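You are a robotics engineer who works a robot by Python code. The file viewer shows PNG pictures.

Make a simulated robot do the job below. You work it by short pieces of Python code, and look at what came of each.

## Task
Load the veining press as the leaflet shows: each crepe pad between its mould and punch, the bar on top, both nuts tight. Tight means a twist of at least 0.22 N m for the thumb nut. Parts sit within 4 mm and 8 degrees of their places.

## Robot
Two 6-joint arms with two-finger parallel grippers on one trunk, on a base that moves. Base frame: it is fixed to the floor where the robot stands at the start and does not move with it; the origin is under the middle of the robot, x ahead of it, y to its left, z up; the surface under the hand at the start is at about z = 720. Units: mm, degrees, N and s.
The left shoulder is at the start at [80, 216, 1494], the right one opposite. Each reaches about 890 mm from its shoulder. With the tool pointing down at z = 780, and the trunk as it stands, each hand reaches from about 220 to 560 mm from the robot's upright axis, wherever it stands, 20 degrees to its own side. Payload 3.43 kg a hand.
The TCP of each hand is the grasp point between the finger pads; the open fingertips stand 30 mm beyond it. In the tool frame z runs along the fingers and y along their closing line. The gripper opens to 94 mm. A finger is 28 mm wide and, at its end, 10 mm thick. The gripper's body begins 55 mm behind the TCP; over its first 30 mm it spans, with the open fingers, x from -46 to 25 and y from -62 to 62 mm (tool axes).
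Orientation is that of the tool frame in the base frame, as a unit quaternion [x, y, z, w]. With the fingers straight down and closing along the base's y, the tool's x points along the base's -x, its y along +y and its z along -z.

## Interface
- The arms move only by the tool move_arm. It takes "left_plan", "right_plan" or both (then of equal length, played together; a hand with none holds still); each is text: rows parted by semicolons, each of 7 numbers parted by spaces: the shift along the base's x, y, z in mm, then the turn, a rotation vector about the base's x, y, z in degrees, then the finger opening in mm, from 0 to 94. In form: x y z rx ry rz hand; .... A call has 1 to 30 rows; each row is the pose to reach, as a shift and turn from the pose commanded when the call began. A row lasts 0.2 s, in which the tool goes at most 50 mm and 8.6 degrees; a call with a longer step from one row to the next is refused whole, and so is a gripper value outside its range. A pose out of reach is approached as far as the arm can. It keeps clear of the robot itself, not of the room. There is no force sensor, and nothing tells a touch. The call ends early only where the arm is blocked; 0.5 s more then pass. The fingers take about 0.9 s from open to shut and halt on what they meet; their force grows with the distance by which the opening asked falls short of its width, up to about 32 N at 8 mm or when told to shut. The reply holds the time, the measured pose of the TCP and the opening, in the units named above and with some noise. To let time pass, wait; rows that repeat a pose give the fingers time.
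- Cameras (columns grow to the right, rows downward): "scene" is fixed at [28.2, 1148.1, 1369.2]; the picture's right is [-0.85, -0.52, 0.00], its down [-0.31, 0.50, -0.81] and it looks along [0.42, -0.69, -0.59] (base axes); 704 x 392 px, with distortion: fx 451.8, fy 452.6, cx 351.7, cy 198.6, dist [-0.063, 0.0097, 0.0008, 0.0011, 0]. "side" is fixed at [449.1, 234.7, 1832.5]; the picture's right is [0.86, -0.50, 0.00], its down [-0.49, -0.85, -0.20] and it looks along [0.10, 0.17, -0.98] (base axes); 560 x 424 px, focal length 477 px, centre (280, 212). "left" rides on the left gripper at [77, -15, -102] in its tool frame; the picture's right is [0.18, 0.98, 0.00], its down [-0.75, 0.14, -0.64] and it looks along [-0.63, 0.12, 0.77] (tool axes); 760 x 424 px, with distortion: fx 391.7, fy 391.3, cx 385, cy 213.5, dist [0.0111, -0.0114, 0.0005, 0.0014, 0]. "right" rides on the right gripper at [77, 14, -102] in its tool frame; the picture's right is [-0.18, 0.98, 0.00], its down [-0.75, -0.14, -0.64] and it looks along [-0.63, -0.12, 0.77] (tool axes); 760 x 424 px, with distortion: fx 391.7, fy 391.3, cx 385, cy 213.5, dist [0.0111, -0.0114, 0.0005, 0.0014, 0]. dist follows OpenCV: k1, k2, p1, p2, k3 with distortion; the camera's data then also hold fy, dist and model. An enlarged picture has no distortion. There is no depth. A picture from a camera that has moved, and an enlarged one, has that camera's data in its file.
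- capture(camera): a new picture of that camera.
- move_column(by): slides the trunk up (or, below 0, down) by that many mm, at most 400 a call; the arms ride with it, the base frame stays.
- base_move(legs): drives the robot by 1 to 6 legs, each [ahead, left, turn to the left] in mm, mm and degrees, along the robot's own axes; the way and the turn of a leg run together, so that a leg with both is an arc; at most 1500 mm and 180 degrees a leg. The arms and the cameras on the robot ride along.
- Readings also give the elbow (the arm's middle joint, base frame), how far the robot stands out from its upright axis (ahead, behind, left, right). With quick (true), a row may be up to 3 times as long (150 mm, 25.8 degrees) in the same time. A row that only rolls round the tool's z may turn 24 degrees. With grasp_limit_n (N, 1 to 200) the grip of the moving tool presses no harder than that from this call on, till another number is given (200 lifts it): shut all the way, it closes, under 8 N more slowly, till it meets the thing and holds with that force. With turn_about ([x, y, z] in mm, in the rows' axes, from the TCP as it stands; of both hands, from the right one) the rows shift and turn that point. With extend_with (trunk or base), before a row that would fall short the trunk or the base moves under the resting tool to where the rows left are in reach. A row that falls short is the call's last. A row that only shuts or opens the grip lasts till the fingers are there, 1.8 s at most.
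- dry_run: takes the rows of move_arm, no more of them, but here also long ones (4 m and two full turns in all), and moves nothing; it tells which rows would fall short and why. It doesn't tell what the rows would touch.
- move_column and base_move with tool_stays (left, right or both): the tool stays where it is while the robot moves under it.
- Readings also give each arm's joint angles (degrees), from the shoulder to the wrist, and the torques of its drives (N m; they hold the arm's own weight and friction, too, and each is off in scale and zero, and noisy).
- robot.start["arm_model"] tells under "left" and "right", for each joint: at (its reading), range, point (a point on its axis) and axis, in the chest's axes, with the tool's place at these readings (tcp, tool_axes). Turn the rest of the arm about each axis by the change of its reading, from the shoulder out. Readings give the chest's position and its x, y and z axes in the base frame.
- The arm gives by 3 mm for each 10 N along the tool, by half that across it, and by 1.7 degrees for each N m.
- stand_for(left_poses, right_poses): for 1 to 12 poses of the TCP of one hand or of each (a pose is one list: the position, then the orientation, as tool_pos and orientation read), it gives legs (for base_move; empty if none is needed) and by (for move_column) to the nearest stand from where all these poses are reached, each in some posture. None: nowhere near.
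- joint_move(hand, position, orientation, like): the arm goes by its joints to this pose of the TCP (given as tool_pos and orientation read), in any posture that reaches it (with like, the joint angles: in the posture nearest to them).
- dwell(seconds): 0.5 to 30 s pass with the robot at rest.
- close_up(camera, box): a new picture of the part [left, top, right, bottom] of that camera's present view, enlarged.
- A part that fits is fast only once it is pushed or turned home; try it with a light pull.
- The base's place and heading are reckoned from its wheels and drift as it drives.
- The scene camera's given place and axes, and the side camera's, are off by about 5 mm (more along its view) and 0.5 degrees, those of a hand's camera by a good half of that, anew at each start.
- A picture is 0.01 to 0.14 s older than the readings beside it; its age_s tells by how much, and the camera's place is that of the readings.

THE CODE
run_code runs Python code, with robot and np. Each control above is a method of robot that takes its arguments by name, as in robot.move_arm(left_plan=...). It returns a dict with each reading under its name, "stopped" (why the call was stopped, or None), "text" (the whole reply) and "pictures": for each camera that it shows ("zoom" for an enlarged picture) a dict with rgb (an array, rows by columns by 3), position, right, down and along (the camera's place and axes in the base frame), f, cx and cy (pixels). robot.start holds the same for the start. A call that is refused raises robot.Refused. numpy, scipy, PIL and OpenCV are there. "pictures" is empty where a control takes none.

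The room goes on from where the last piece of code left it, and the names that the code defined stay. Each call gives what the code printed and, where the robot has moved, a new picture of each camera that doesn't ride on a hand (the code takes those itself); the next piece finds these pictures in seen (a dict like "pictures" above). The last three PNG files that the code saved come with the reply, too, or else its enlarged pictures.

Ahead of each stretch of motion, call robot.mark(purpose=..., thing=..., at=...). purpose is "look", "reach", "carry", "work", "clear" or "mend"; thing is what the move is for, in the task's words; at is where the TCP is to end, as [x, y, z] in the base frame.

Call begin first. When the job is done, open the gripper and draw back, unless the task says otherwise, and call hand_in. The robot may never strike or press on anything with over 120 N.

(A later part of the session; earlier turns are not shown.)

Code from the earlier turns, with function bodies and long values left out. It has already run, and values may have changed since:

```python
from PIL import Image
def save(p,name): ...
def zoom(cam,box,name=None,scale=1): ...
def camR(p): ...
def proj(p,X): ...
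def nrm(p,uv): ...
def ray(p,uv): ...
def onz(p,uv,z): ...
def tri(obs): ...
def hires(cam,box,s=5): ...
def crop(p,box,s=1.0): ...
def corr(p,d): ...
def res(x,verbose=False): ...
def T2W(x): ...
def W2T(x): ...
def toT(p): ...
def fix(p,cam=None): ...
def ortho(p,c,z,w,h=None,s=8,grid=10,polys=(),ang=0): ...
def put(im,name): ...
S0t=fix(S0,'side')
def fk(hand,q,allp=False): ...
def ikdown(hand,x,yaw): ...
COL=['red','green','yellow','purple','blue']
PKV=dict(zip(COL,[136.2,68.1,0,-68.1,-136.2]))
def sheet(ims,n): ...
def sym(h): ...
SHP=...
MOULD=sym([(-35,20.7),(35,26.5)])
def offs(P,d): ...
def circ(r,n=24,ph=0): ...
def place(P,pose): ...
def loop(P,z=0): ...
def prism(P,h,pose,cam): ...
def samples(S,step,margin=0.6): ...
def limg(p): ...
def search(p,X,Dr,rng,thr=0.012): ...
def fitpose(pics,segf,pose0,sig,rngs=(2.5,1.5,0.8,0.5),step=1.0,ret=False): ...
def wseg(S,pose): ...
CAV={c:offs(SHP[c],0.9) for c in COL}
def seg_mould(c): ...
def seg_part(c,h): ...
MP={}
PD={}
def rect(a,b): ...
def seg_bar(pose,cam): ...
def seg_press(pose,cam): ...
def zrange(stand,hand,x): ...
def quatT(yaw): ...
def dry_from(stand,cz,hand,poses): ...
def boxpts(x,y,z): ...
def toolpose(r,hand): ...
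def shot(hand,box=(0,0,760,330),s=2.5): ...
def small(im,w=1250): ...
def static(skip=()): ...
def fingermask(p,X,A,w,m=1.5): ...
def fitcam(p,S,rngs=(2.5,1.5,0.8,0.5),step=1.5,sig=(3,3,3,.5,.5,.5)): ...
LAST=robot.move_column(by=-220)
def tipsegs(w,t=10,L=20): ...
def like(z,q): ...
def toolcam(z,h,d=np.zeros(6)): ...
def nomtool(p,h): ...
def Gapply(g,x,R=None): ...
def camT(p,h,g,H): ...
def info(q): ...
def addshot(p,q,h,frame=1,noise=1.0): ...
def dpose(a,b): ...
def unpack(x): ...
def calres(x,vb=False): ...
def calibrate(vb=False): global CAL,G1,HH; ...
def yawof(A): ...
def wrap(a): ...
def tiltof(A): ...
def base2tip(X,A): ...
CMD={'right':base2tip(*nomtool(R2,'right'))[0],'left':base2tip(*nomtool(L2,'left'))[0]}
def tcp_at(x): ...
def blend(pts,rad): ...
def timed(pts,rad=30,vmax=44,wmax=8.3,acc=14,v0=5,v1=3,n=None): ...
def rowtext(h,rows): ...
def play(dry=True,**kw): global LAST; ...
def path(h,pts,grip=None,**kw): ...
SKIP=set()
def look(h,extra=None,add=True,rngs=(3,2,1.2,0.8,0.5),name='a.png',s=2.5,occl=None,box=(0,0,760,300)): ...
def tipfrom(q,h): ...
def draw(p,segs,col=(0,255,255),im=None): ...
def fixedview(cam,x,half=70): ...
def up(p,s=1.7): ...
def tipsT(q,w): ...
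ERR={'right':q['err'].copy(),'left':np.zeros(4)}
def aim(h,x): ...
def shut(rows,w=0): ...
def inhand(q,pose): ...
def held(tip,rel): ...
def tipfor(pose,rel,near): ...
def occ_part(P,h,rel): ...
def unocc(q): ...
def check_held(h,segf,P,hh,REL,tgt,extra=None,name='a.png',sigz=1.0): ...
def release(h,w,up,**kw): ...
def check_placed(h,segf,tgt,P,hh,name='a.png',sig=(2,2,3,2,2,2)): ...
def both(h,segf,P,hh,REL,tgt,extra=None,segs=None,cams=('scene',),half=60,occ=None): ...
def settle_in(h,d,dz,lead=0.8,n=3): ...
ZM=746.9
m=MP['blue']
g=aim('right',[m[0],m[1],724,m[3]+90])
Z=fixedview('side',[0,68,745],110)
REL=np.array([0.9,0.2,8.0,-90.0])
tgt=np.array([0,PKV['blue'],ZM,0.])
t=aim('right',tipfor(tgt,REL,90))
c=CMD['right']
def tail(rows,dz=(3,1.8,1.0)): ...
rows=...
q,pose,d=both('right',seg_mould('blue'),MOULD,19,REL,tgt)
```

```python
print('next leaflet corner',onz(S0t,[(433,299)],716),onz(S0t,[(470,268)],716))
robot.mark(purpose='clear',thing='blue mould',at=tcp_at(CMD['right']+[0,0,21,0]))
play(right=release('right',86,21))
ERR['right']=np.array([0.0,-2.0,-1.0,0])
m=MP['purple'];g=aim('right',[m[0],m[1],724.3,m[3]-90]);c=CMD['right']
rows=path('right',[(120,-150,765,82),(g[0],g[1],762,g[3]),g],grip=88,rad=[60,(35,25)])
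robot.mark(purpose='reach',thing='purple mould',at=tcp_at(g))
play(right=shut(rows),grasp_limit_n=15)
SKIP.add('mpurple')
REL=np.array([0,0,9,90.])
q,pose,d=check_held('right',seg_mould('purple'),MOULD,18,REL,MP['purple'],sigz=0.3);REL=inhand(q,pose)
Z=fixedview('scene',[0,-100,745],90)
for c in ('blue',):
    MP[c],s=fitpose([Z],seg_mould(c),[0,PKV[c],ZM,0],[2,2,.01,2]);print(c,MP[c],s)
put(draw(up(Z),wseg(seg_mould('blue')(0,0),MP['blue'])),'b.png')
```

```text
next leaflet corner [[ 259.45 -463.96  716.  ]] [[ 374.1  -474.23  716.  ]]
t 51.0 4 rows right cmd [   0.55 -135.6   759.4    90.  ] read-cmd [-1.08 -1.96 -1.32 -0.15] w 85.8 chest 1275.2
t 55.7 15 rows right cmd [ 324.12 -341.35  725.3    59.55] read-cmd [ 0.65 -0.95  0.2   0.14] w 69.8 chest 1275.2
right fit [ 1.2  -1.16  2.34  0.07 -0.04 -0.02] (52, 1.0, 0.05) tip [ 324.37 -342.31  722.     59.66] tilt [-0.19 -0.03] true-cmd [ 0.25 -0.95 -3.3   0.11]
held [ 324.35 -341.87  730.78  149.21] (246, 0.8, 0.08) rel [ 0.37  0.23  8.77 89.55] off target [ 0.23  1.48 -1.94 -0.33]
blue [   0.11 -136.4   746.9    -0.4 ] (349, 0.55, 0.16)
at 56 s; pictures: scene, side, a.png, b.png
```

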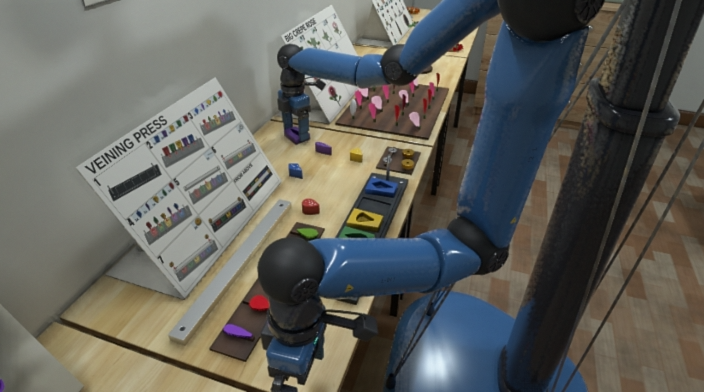

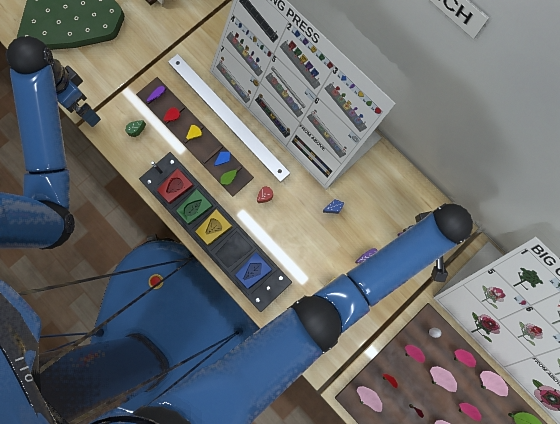

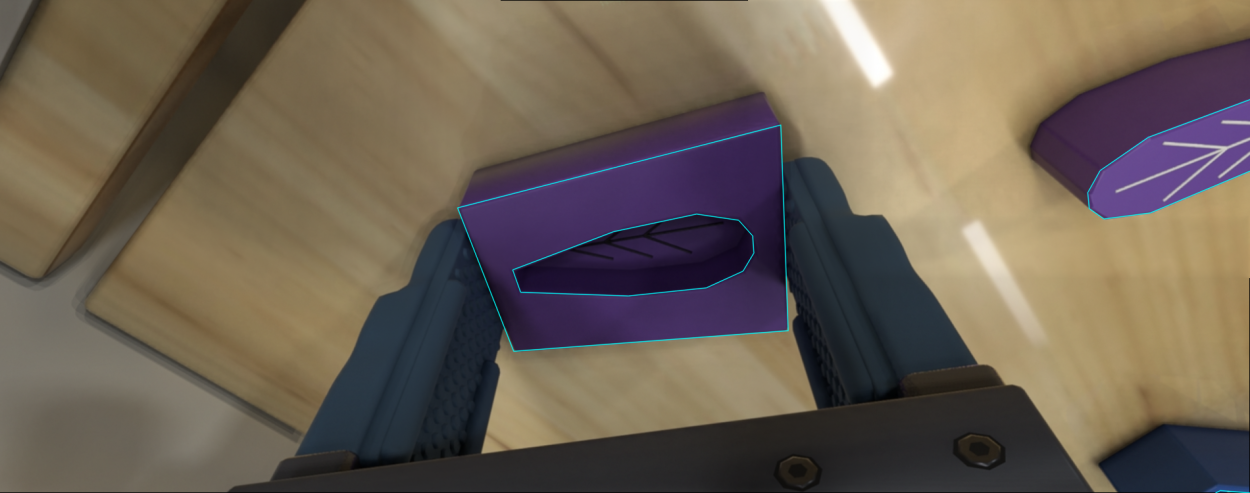

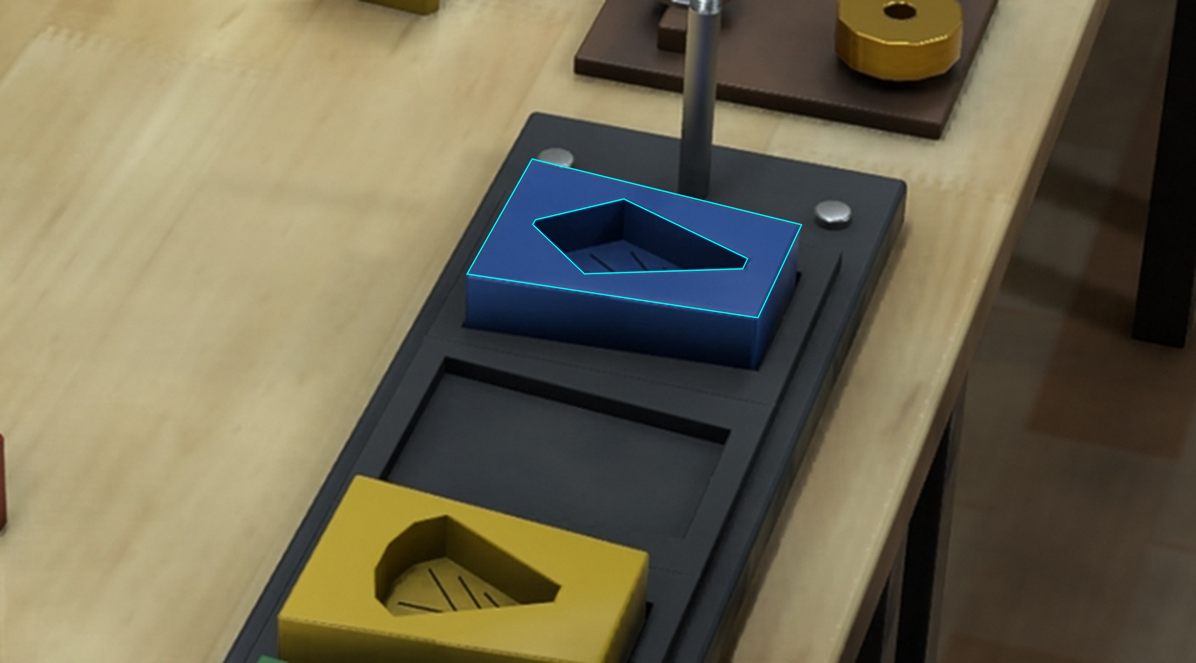

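```python
SKIP.discard('mblue');SKIP.add('kblue')
REL=np.array([0.4,0.2,8.7,89.8])
ERR['right']=np.array([0.2,-1.3,-0.3,0])
tgt=np.array([0,PKV['purple'],ZM,0.]);t=aim('right',tipfor(tgt,REL,-90));c=CMD['right']
rows=tail(path('right',[(c[0],c[1],764,c[3]),(100,-72,763,-72),(t[0],t[1],761,t[3]),(t[0],t[1],t[2]+7.5+5.8,t[3])],rad=[(24,25),45,(25,5)],v1=5))
robot.mark(purpose='carry',thing='purple mould',at=tcp_at(t))
play(right=rows)
q,pose,d=both('right',seg_mould('purple'),MOULD,19,REL,tgt)
```

```text
t 61.2 26 rows right cmd [ -0.4 -66.4 746.  -89.8] read-cmd [ 1.27 -1.87 -0.85  0.13] w 69.8 chest 1275.2
right fit [-0.13 -0.3   0.04  0.04  0.06  0.07] (313, 0.88, 0.05) tip [ -0.83 -67.23 746.36 -89.62] tilt [-0.12  0.02] true-cmd [-0.43 -0.83  0.36  0.18]
hand  [ -0.45 -67.82 755.08   0.41] (256, 0.86, 0.1) rel [ 0.59  0.38  8.72 90.03]
fixed [ -1.55 -66.39 755.07  -0.19] (316, 0.59, 0.19)
joint [ -0.71 -68.47 753.81   0.65] (543, 0.65, 0.19) rel [ 1.24  0.12  7.45 90.27] off [-0.71 -0.37  6.91  0.65]
at 61 s; pictures: scene, side, a.png, b.png
```

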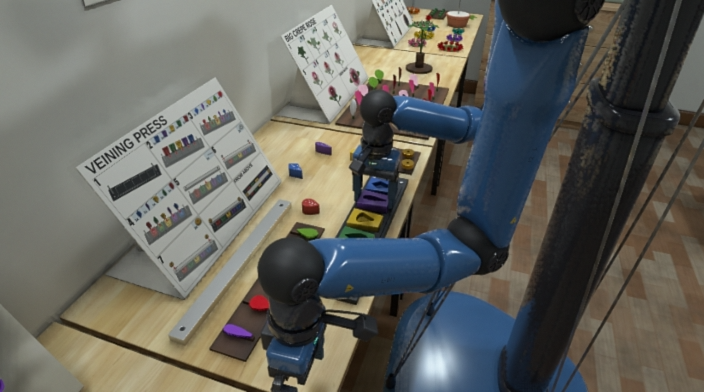

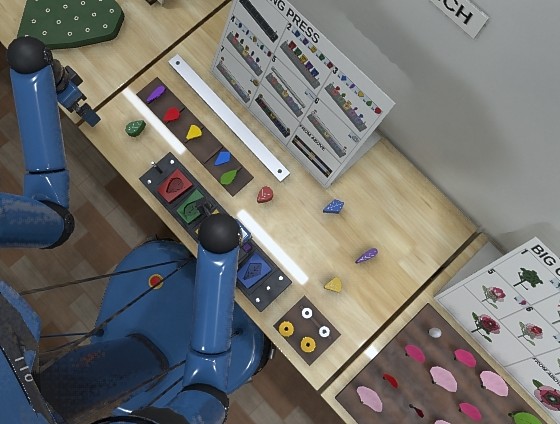

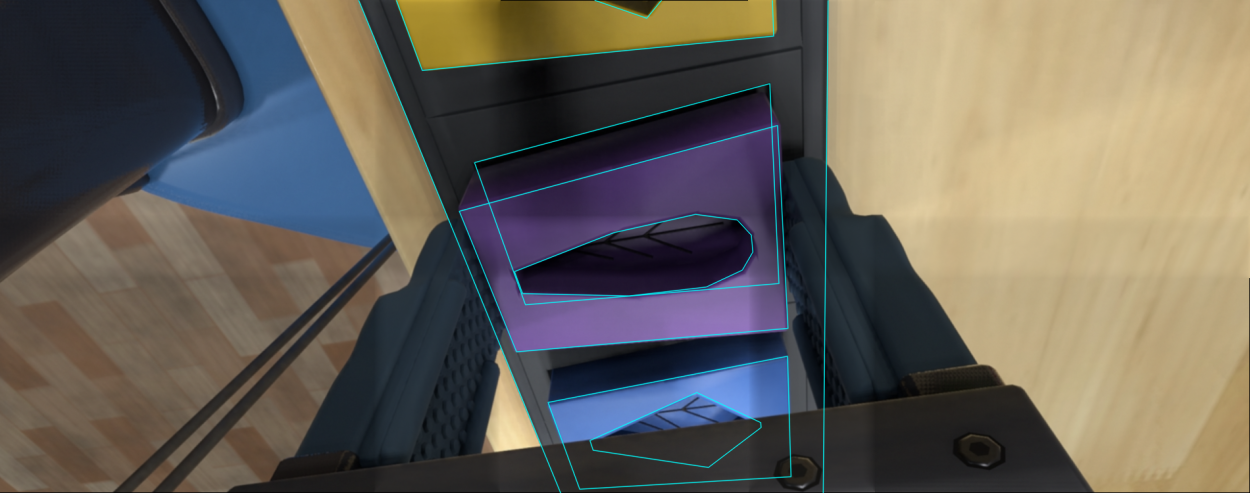

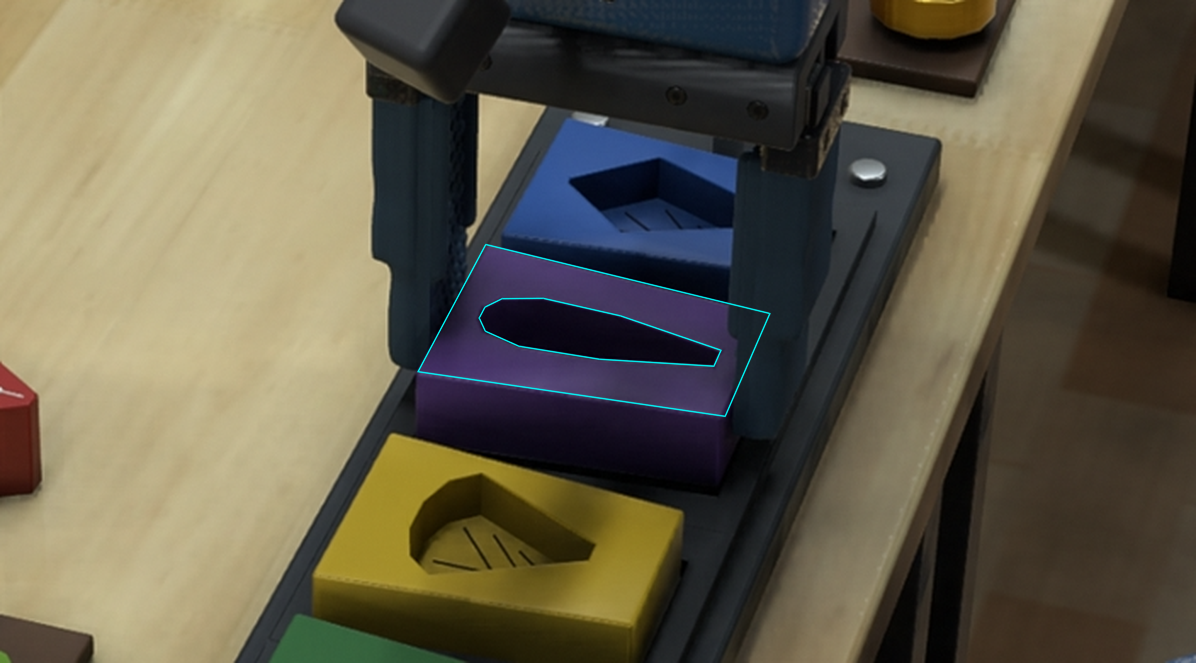

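```python
play(right=settle_in('right',[-0.7,0.0,0,0.3],8.3,lead=2.2))
q,pose,d=both('right',seg_mould('purple'),MOULD,19,REL,tgt);print(LAST['right_joint torques'])
```

```text
t 62.7 5 rows right cmd [  0.3 -66.4 737.7 -90.1] read-cmd [ 0.44 -0.73  1.59  0.11] w 69.8 chest 1275.4
right fit [-0.36  1.7  -0.44  0.52 -0.18  0.08] (280, 1.0, 0.05) tip [  0.19 -66.5  739.27 -90.23] tilt [ 0.48 -0.16] true-cmd [-0.1  -0.1   1.57 -0.13]
hand  [  0.54 -67.17 747.95  -0.39] (260, 0.96, 0.1) rel [ 0.67  0.35  8.68 89.85]
fixed [ -0.19 -66.5  747.95  -0.72] (319, 0.58, 0.15)
joint [  0.21 -67.67 747.12  -0.54] (577, 0.73, 0.14) rel [ 1.17  0.02  7.85 89.7 ] off [ 0.21  0.43  0.22 -0.54]
[-1.24, 5.83, -0.04, 5.07, 0.16, 0.28, -0.08]
at 63 s; pictures: scene, side, a.png, b.png
```

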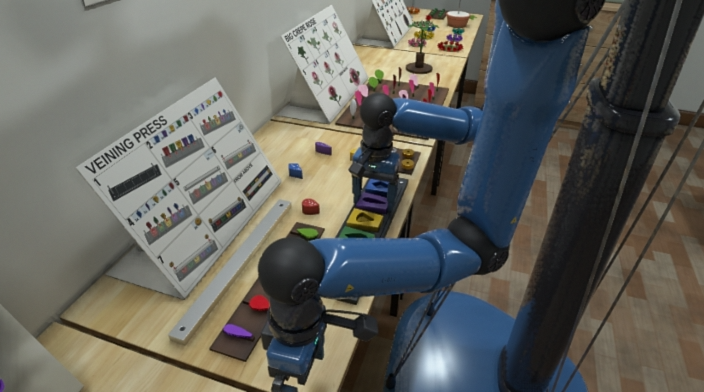

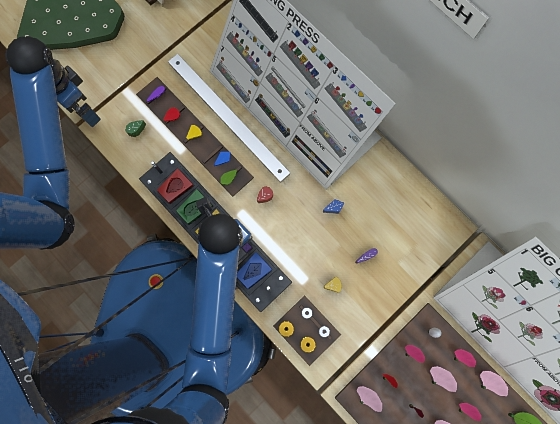

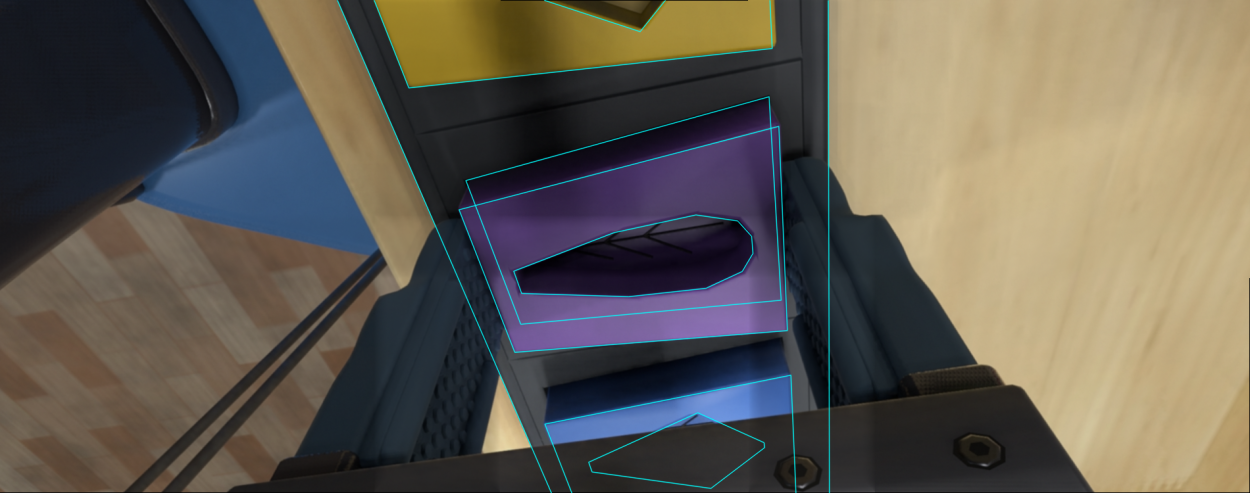

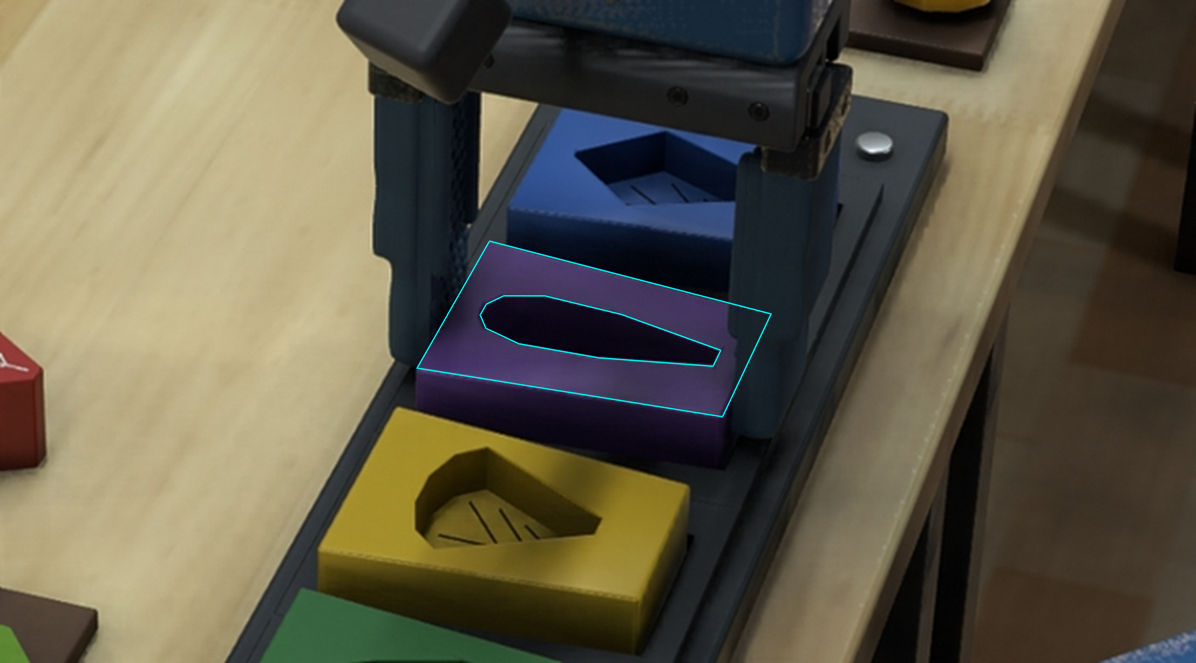

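```python
robot.mark(purpose='clear',thing='purple mould',at=tcp_at(CMD['right']+[0,0,75,0]))
play(right=[np.r_[CMD['right'],86]])
before=LAST
LAST=robot.move_column(by=75,tool_stays='left');print(LAST['text'])
CMD['right'][2]+=75
for h in('left','right'):
    p=robot.capture(camera=h)['pictures'][h]
    print(h,CMD[h],base2tip(*toolpose(LAST,h))[0],base2tip(*nomtool(p,h))[0])
```

```text
t 63.5 1 rows right cmd [  0.3 -66.4 737.7 -90.1] read-cmd [ 0.26 -1.02 -2.19  0.11] w 85.9 chest 1275.2
time: 65.2
left_tool_pos: [271.4, 879.3, 802.3]
left_orientation: [-0.149, 0.989, 0.0, 0.0]
left_grip_width: 93.9
left_joint angles: [45.6, -3.0, 0.0, 103.7, 0.0, -100.6, -45.5]
left_joint torques: [0.65, 5.33, 0.07, 10.7, -0.04, -0.13, -0.05]
left_elbow: [125.3, 594.1, 986.0]
right_tool_pos: [419.2, 406.2, 845.9]
right_orientation: [0.622, 0.783, -0.001, 0.001]
right_grip_width: 85.9
right_joint angles: [-36.6, -8.2, 0.0, 116.7, 0.0, -108.5, 130.7]
right_joint torques: [-0.71, 6.82, 0.43, 7.66, 0.06, -0.06, -0.05]
right_elbow: [231.3, 155.0, 985.8]
trunk travel left (down, up): [-681.0, 159.0]
robot x, y, heading: [100.7, 349.8, 17.4]
stands out: [378.0, 406.0, 518.0, 376.0]
chest position: [102.2, 349.7, 1348.8]
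chest axes: [[0.9561, 0.2932, -0.0001], [-0.2932, 0.9561, -0.0001], [0.0001, 0.0001, 1.0]]
left [-36.67 425.3  768.45   4.08] [-35.75 425.85 766.69   4.07] [-34.96 425.17 767.04   4.05]
right [  0.3 -66.4 812.7 -90.1] [  1.15 -68.5  810.51 -89.99] [  0.32 -66.46 808.48 -90.14]
at 65 s; pictures: scene, side
```

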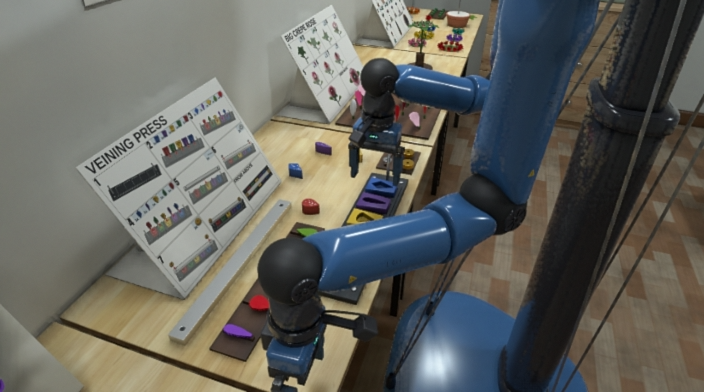

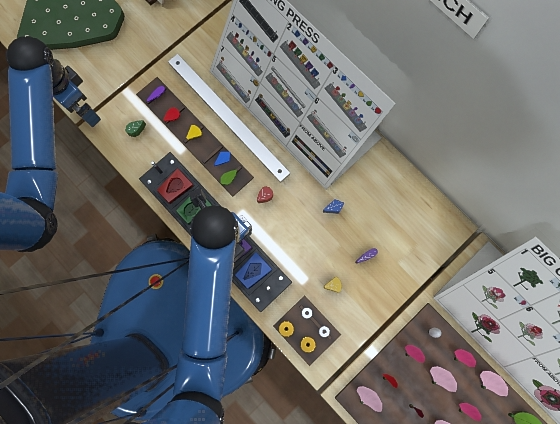

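```python
GX={'red':7.5,'green':-4,'yellow':8,'purple':11,'blue':0}
GW={'red':32,'green':28,'yellow':36,'purple':18,'blue':51}
def gpose(pose,x,z,dyaw=0):
    return np.r_[place([[x,0]],pose)[0][:2],z,pose[3]+dyaw]
ERR['left']=np.array([0.8,0,-1.5,0])
g=aim('left',gpose(PD['purple'],GX['purple'],740))
rl=tail(path('left',[(g[0],g[1],765,g[3]),g+[0,0,5.8,0]],grip=34,rad=[(45,18)],v1=5,n=12))
rr=path('right',[(95,-150,808,-62,70),(140,-325,785,-28,56)],rad=70,n=15)
robot.mark(purpose='reach',thing='purple crepe pad',at=tcp_at(gpose(PD['purple'],GX['purple'],729)))
play(left=rl,right=rr)
SKIP.add('kpurple')
Z=fixedview('side',[0,-68,745],130)
for c in ('yellow','purple','blue'):
    MP[c],s=fitpose([Z],seg_mould(c),[0,PKV[c],ZM,0],[2,2,.01,2]);print(c,MP[c],s)
SKIP.discard('mpurple')
put(ortho(Z,(0,-68),ZM,230,110,s=5,polys=[place(MOULD,MP[c]) for c in COL[2:]]+[place(CAV[c],MP[c]) for c in COL[2:]]),'c.png')
q=look('left',s=3)
Z=up(fixedview('scene',q['tip'][:3],60))
put(draw(Z,np.r_[tipsT(q,LAST['left_grip_width']),wseg(loop(SHP['purple']),PD['purple'])]),'b.png')
```

```text
t 69.1 15 rows left cmd [130.8  350.7  741.5    0.06] read-cmd [ 0.55  0.2  -1.59 -0.15] w 33.9 chest 1348.8
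t 69.1 15 rows right cmd [ 140. -325.  785.  -28.] read-cmd [ 0.71 -2.73 -0.69 -0.24] w 56.1 chest 1348.8
yellow [  0.24   0.33 746.9    0.03] (336, 0.57, 0.17)
purple [ -0.16 -67.75 746.9   -0.11] (343, 0.68, 0.14)
blue [  -0.19 -136.28  746.9    -0.1 ] (347, 0.54, 0.22)
left fit [ 3.25 -2.27  1.25 -0.23 -0.32 -0.07] (598, 0.87, 0.09) tip [130.94 350.72 739.5   -0.01] tilt [-0.6  -0.18] true-cmd [ 0.15  0.02 -2.   -0.07]
at 69 s; pictures: scene, side, c.png, a.png, b.png
```

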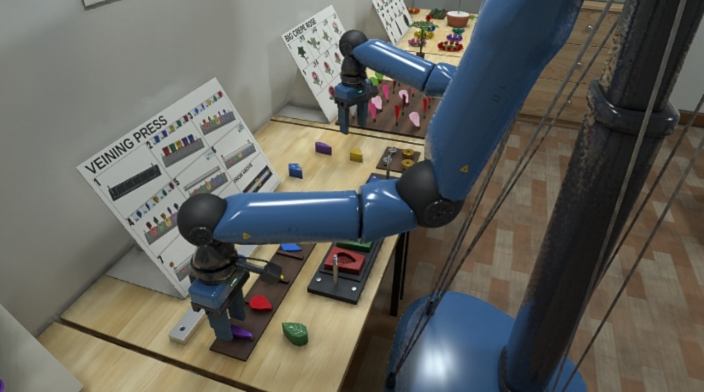

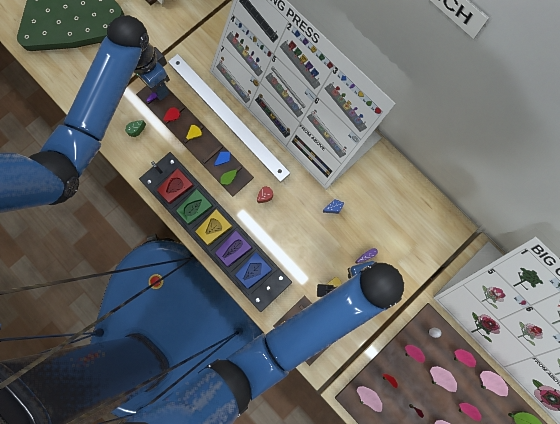

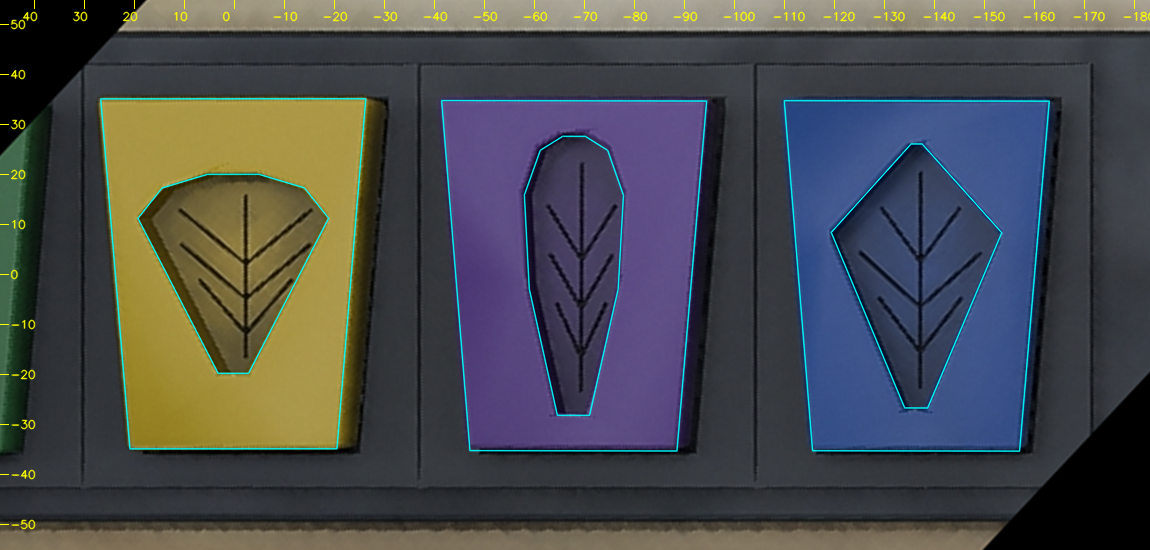

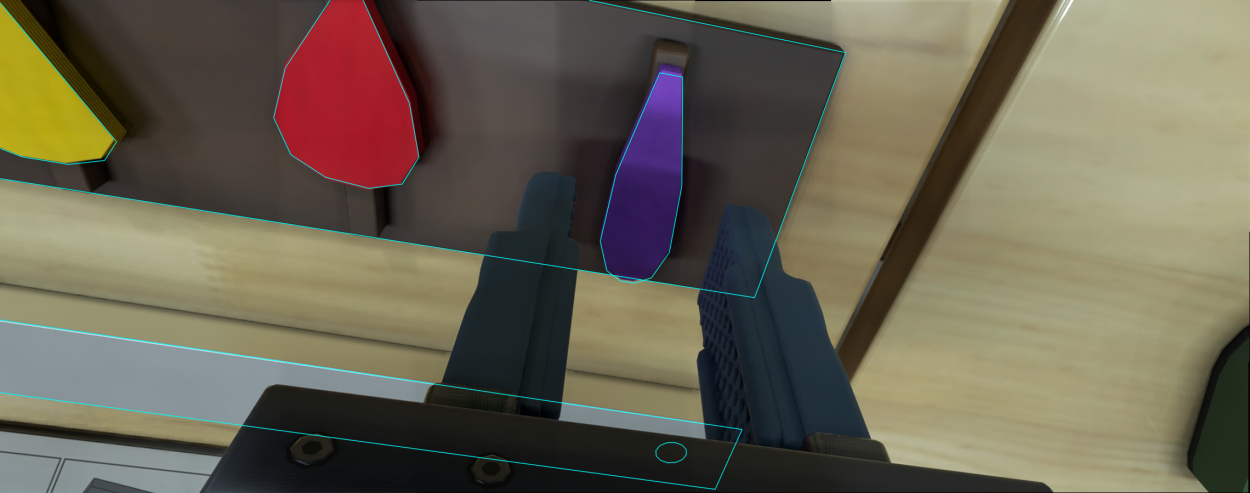

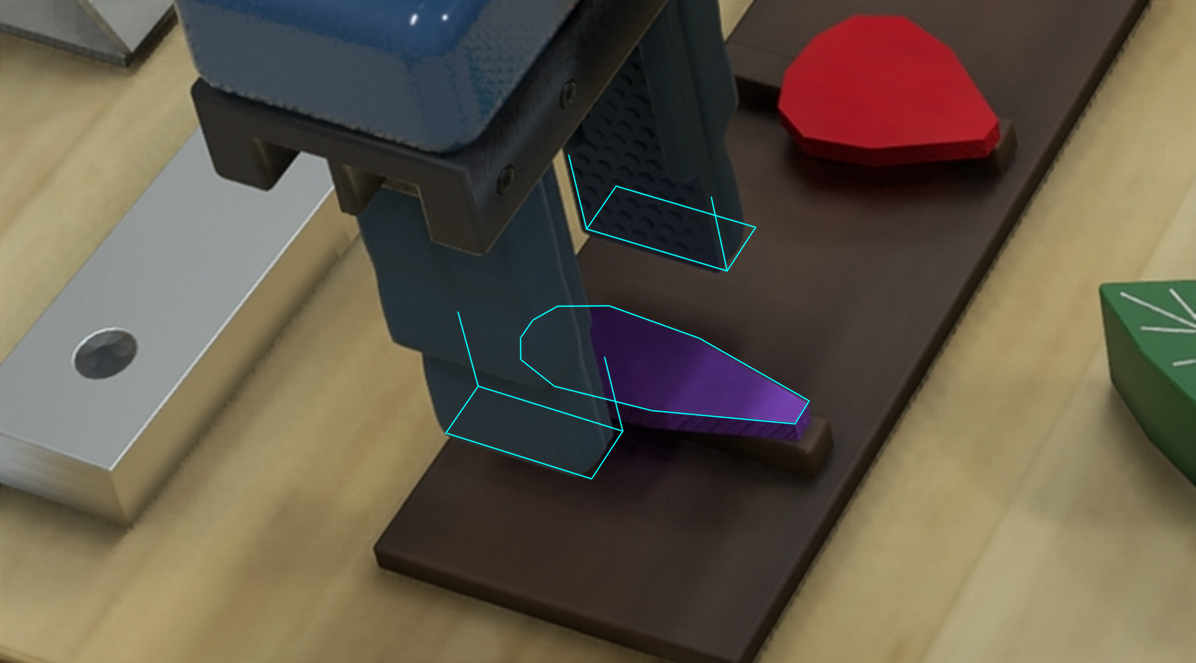

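```python
g=gpose(PD['purple'],GX['purple'],729.2);d=q['tip']-g;d[2]-=0.2
rows=path('left',[CMD['left']-d],acc=6,v0=3,v1=1.5)
play(left=shut(rows),grasp_limit_n=10)
SKIP.add('dpurple')
REL=np.array([-GX['purple'],0,3.1,0.])
q,pose,d=both('left',seg_part('purple',5.5),SHP['purple'],5.5,REL,PD['purple'],occ=True)
put(draw(up(fixedview('scene',q['tip'][:3],60)),np.r_[tipsT(q,LAST['left_grip_width']),wseg(loop(SHP['purple']),pose)]),'b.png')
```

```text
t 71.6 4 rows left cmd [131.45 350.68 731.4    0.12] read-cmd [-1.27 -1.49 -1.54 -0.16] w 17.0 chest 1348.8
left fit [-0.4   0.48  0.91  0.08  0.08 -0.19] (378, 0.86, 0.05) tip [131.69 350.27 730.29   0.13] tilt [-0.16 -0.14] true-cmd [ 0.25 -0.41 -1.11  0.01]
hand  [120.32 350.68 733.38   0.02] (68, 0.66, 0.11) rel [-11.37   0.43   3.1   -0.11]
fixed [121.46 351.   733.38   0.11] (68, 0.93, 0.08)
joint [121.44 350.66 732.77   0.26] (131, 0.89, 0.06) rel [-10.25   0.42   2.49   0.13] off [ 0.85 -0.02  0.48  0.21]
at 72 s; pictures: scene, side, a.png, b.png
```

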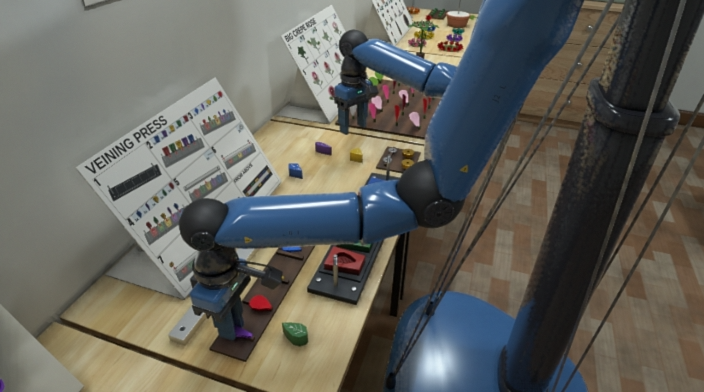

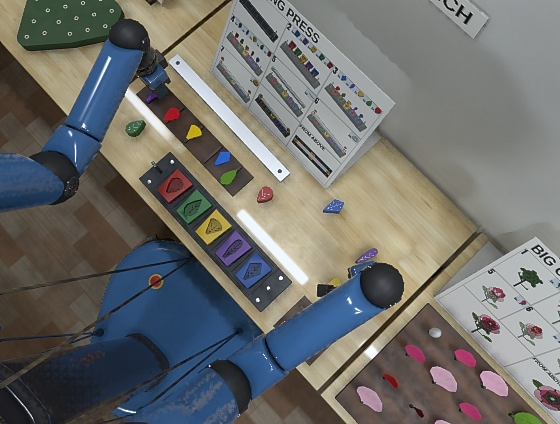

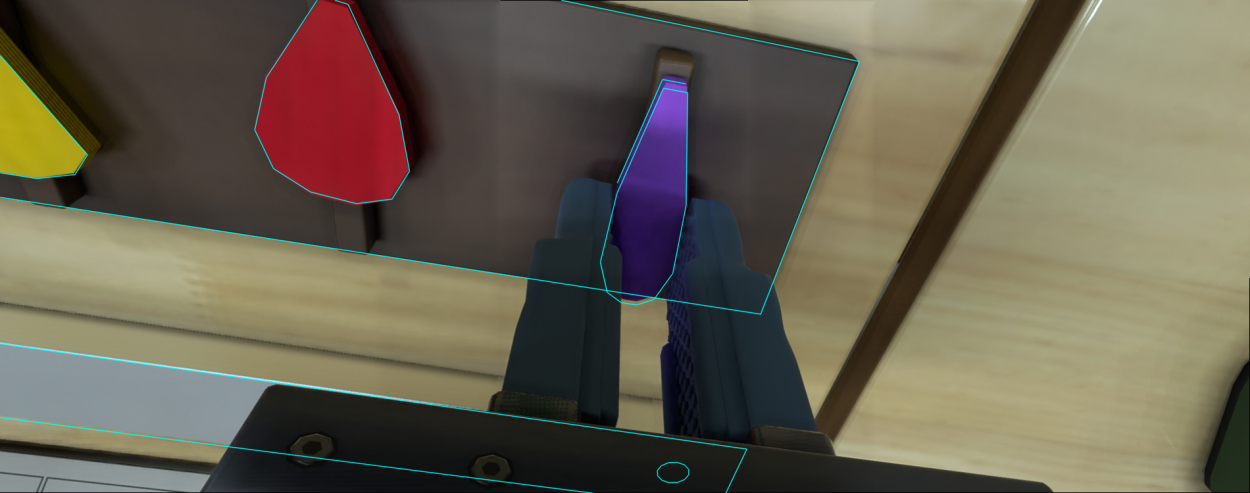

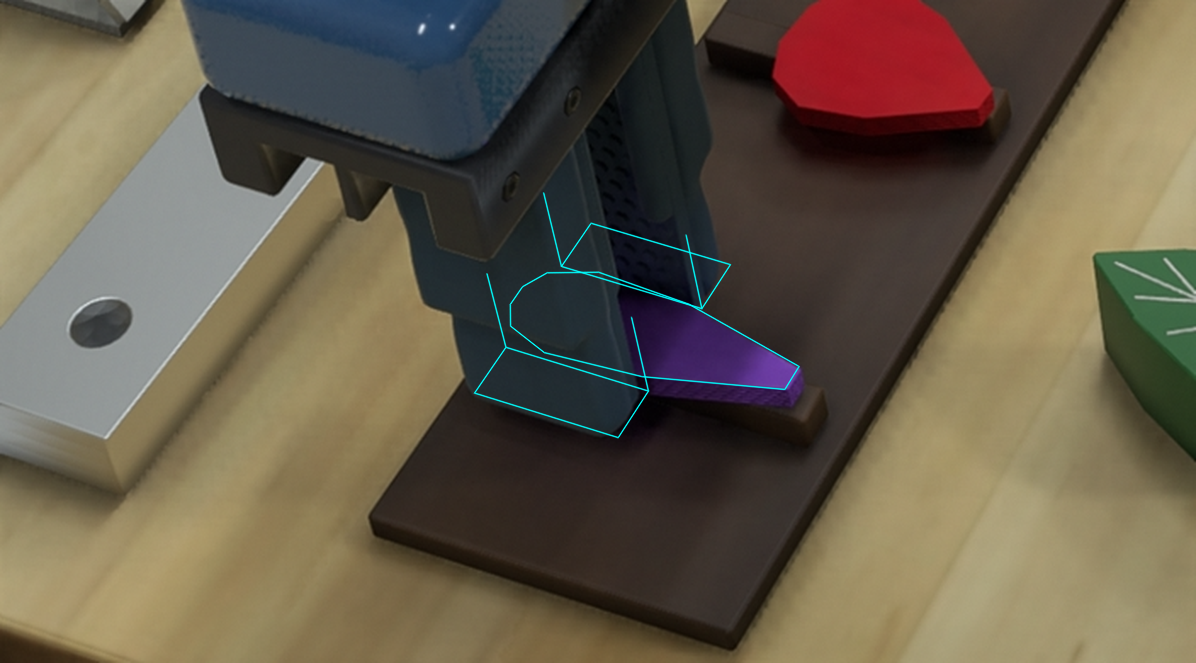

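```python
REL=np.array([-10.9,0.4,2.4,0.05])
ERR['left']=np.array([0.3,-0.3,-1.3,0])
def padtarget(c):return np.r_[MP[c][:2],ZM,MP[c][3]]
tgt=padtarget('purple');t=aim('left',tipfor(tgt+[0,0,8,0],REL,0));c=CMD['left']
rows=tail(path('left',[(c[0],c[1],765,c[3]),(110,60,768,0),(t[0],t[1],766,t[3]),t+[0,0,5.8,0]],rad=[(24,30),90,(30,6)],v1=5))
robot.mark(purpose='carry',thing='purple crepe pad',at=tcp_at(t-[0,0,4,0]))
play(left=rows)
def over(h,c,hh,REL,cams=('scene',),zs=0.3):
    """held pad or punch against its cavity"""
    global q,Zf
    tgt=padtarget(c);P=SHP[c]
    def occ(tp,R):
        pose=held(tp,REL);Q=offs(P,0.8);return [np.r_[place(Q,pose)+[0,0,.8],place(Q,pose)-[0,0,hh+.8]]]
    q=look(h,occl=occ,name=None,s=3,box=(100,0,700,280))
    p0=held(q['tip'],REL);sf=seg_part(c,hh)
    pose,s=fitpose([unocc(q)],sf,p0,[2,2,.05,3],rngs=(1.5,1,0.6,0.4),step=0.5);print('hand ',pose,s,'rel',inhand(q,pose))
    Zf=[fixedview(k,pose[:3],60) for k in cams]
    for Z in Zf:
        Z['mask']=fingermask(Z,q['tip'][:3]-q['R'][:,2]*30,q['R'],q['raw']['w'],m=0.5)
        try:p2,s=fitpose([Z],sf,pose,[2,2,.05,3],rngs=(1.5,1,0.6,0.4),step=0.5);print('fixed',p2,s)
        except Exception as e:print('fixed: none')
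    d=pose-tgt;d[3]=wrap(d[3]);print('off',d,'gap under',d[2]-hh)
    uv=proj(q,tgt[:3])[0];V=crop(q,[uv[0]-230,uv[1]-230,uv[0]+230,uv[1]+260],1.7)
    im=draw(V,wseg(seg_mould(c)(0,0),MP[c]));im=draw(V,wseg(sf(pose,q),pose),(255,255,0),im)
    put(sheet([im,V['rgb']],2)[:,:],'a.png');put(small(np.array(Image.open('a.png')),1300),'a.png')
    V=up(Zf[0]);im=draw(V,wseg(seg_mould(c)(0,0),MP[c]));put(draw(V,wseg(sf(pose,V),pose),(255,255,0),im),'b.png')
    return pose,d
pose,d=over('left','purple',5.5,REL)
```

```text
t 75.7 18 rows left cmd [ 10.43 -67.88 753.8   -0.16] read-cmd [-0.62  0.99 -0.73  0.11] w 17.0 chest 1348.8
left fit [ 1.16 -1.81 -1.55 -0.12 -0.2  -0.14] (1220, 0.85, 0.1) tip [  9.   -68.24 753.34   0.02] tilt [-0.34 -0.36] true-cmd [-1.43 -0.36 -0.46  0.18]
hand  [ -2.53 -67.66 755.74   0.81] (112, 0.77, 0.08) rel [-11.54   0.58   2.4    0.79]
fixed [ -2.06 -68.08 755.74   0.71] (151, 0.61, 0.07)
off [-2.37  0.09  8.84  0.92] gap under 3.337131806235334
at 76 s; pictures: scene, side, a.png, b.png
```

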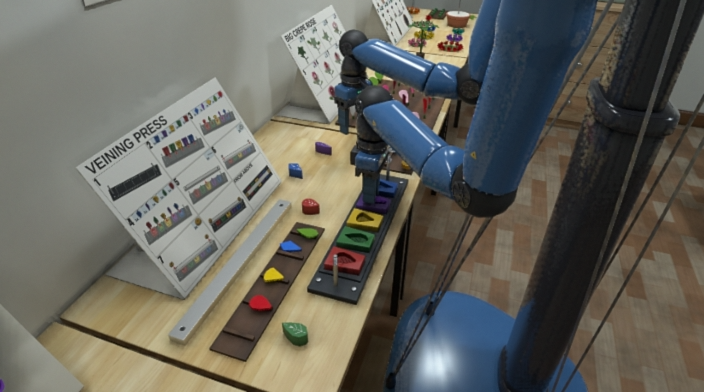

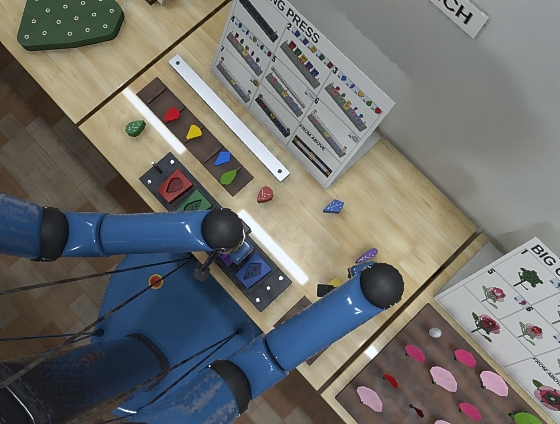

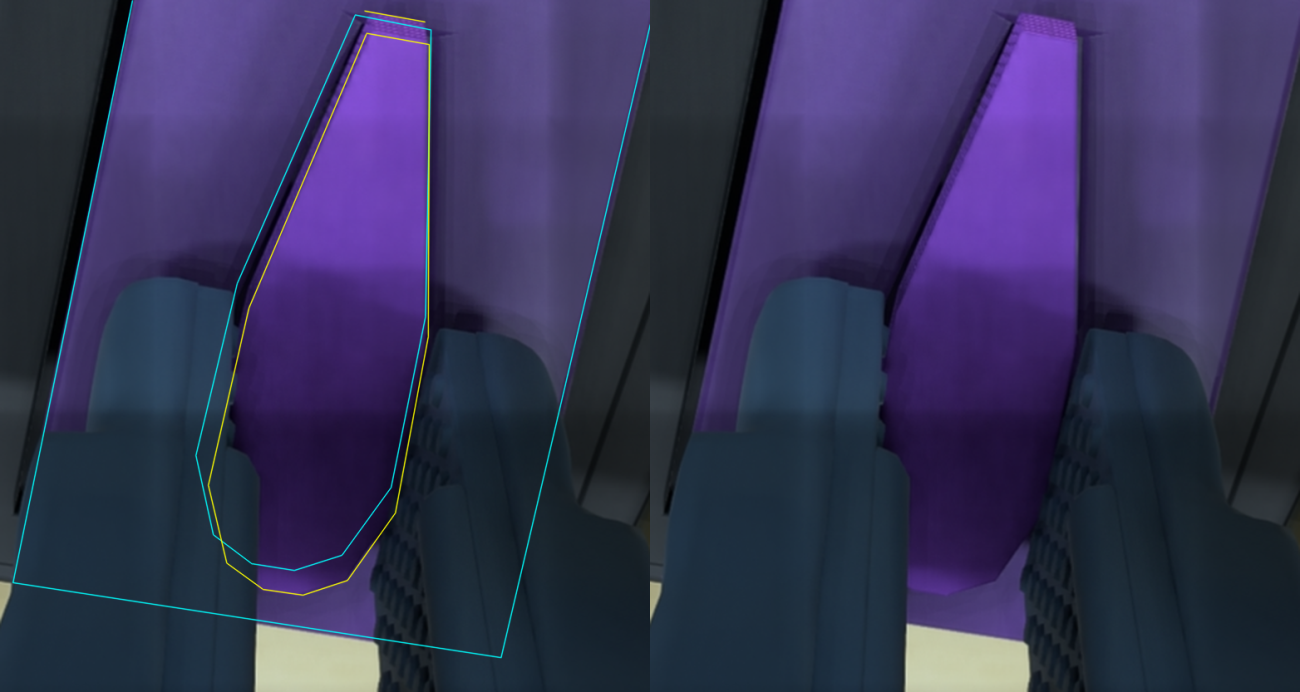

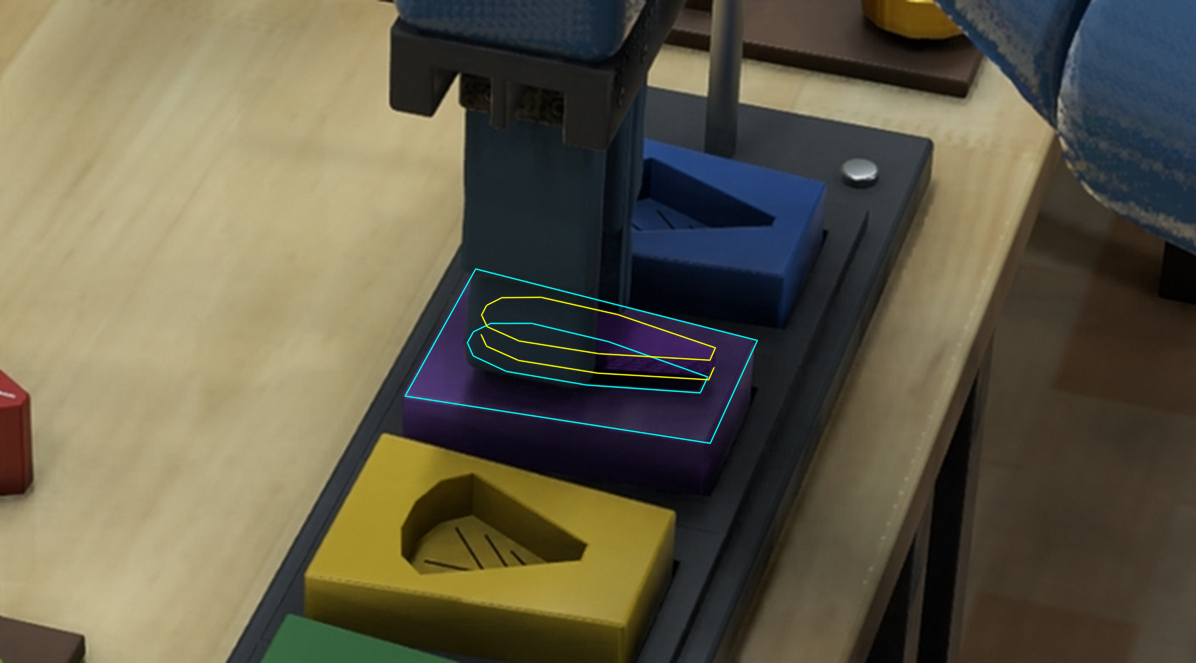

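```python
def corr_for(q,pose,tgt):
    rel=inhand(q,pose);t=tipfor(tgt,rel,q['tip'][3]);return q['tip']-t,rel
pose=np.array([-2.3,-67.8,755.7,0.75]);d,REL=corr_for(q,pose,tgt);print(d,REL)
play(left=settle_in('left',d,5.6,lead=1.5))
pose,d=over('left','purple',5.5,REL)
```

```text
[-2.13  0.12  8.8   0.86] [-11.3    0.44   2.36   0.73]
t 76.7 5 rows left cmd [ 12.56 -68.   748.2   -1.02] read-cmd [0.48 0.87 0.12 0.01] w 17.0 chest 1348.8
left fit [ 0.96 -0.82 -0.55 -0.01 -0.12 -0.01] (1163, 0.94, 0.09) tip [ 11.78 -68.13 748.57  -1.05] tilt [-0.3 -0.3] true-cmd [-0.78 -0.13  0.37 -0.03]
hand  [ -0.17 -67.37 750.94   0.48] (113, 0.76, 0.13) rel [-11.96   0.55   2.37   1.53]
fixed [  0.23 -67.73 750.94  -0.69] (148, 0.72, 0.07)
off [-0.01  0.38  4.04  0.59] gap under -1.4585112353480554
at 77 s; pictures: scene, side, a.png, b.png
```

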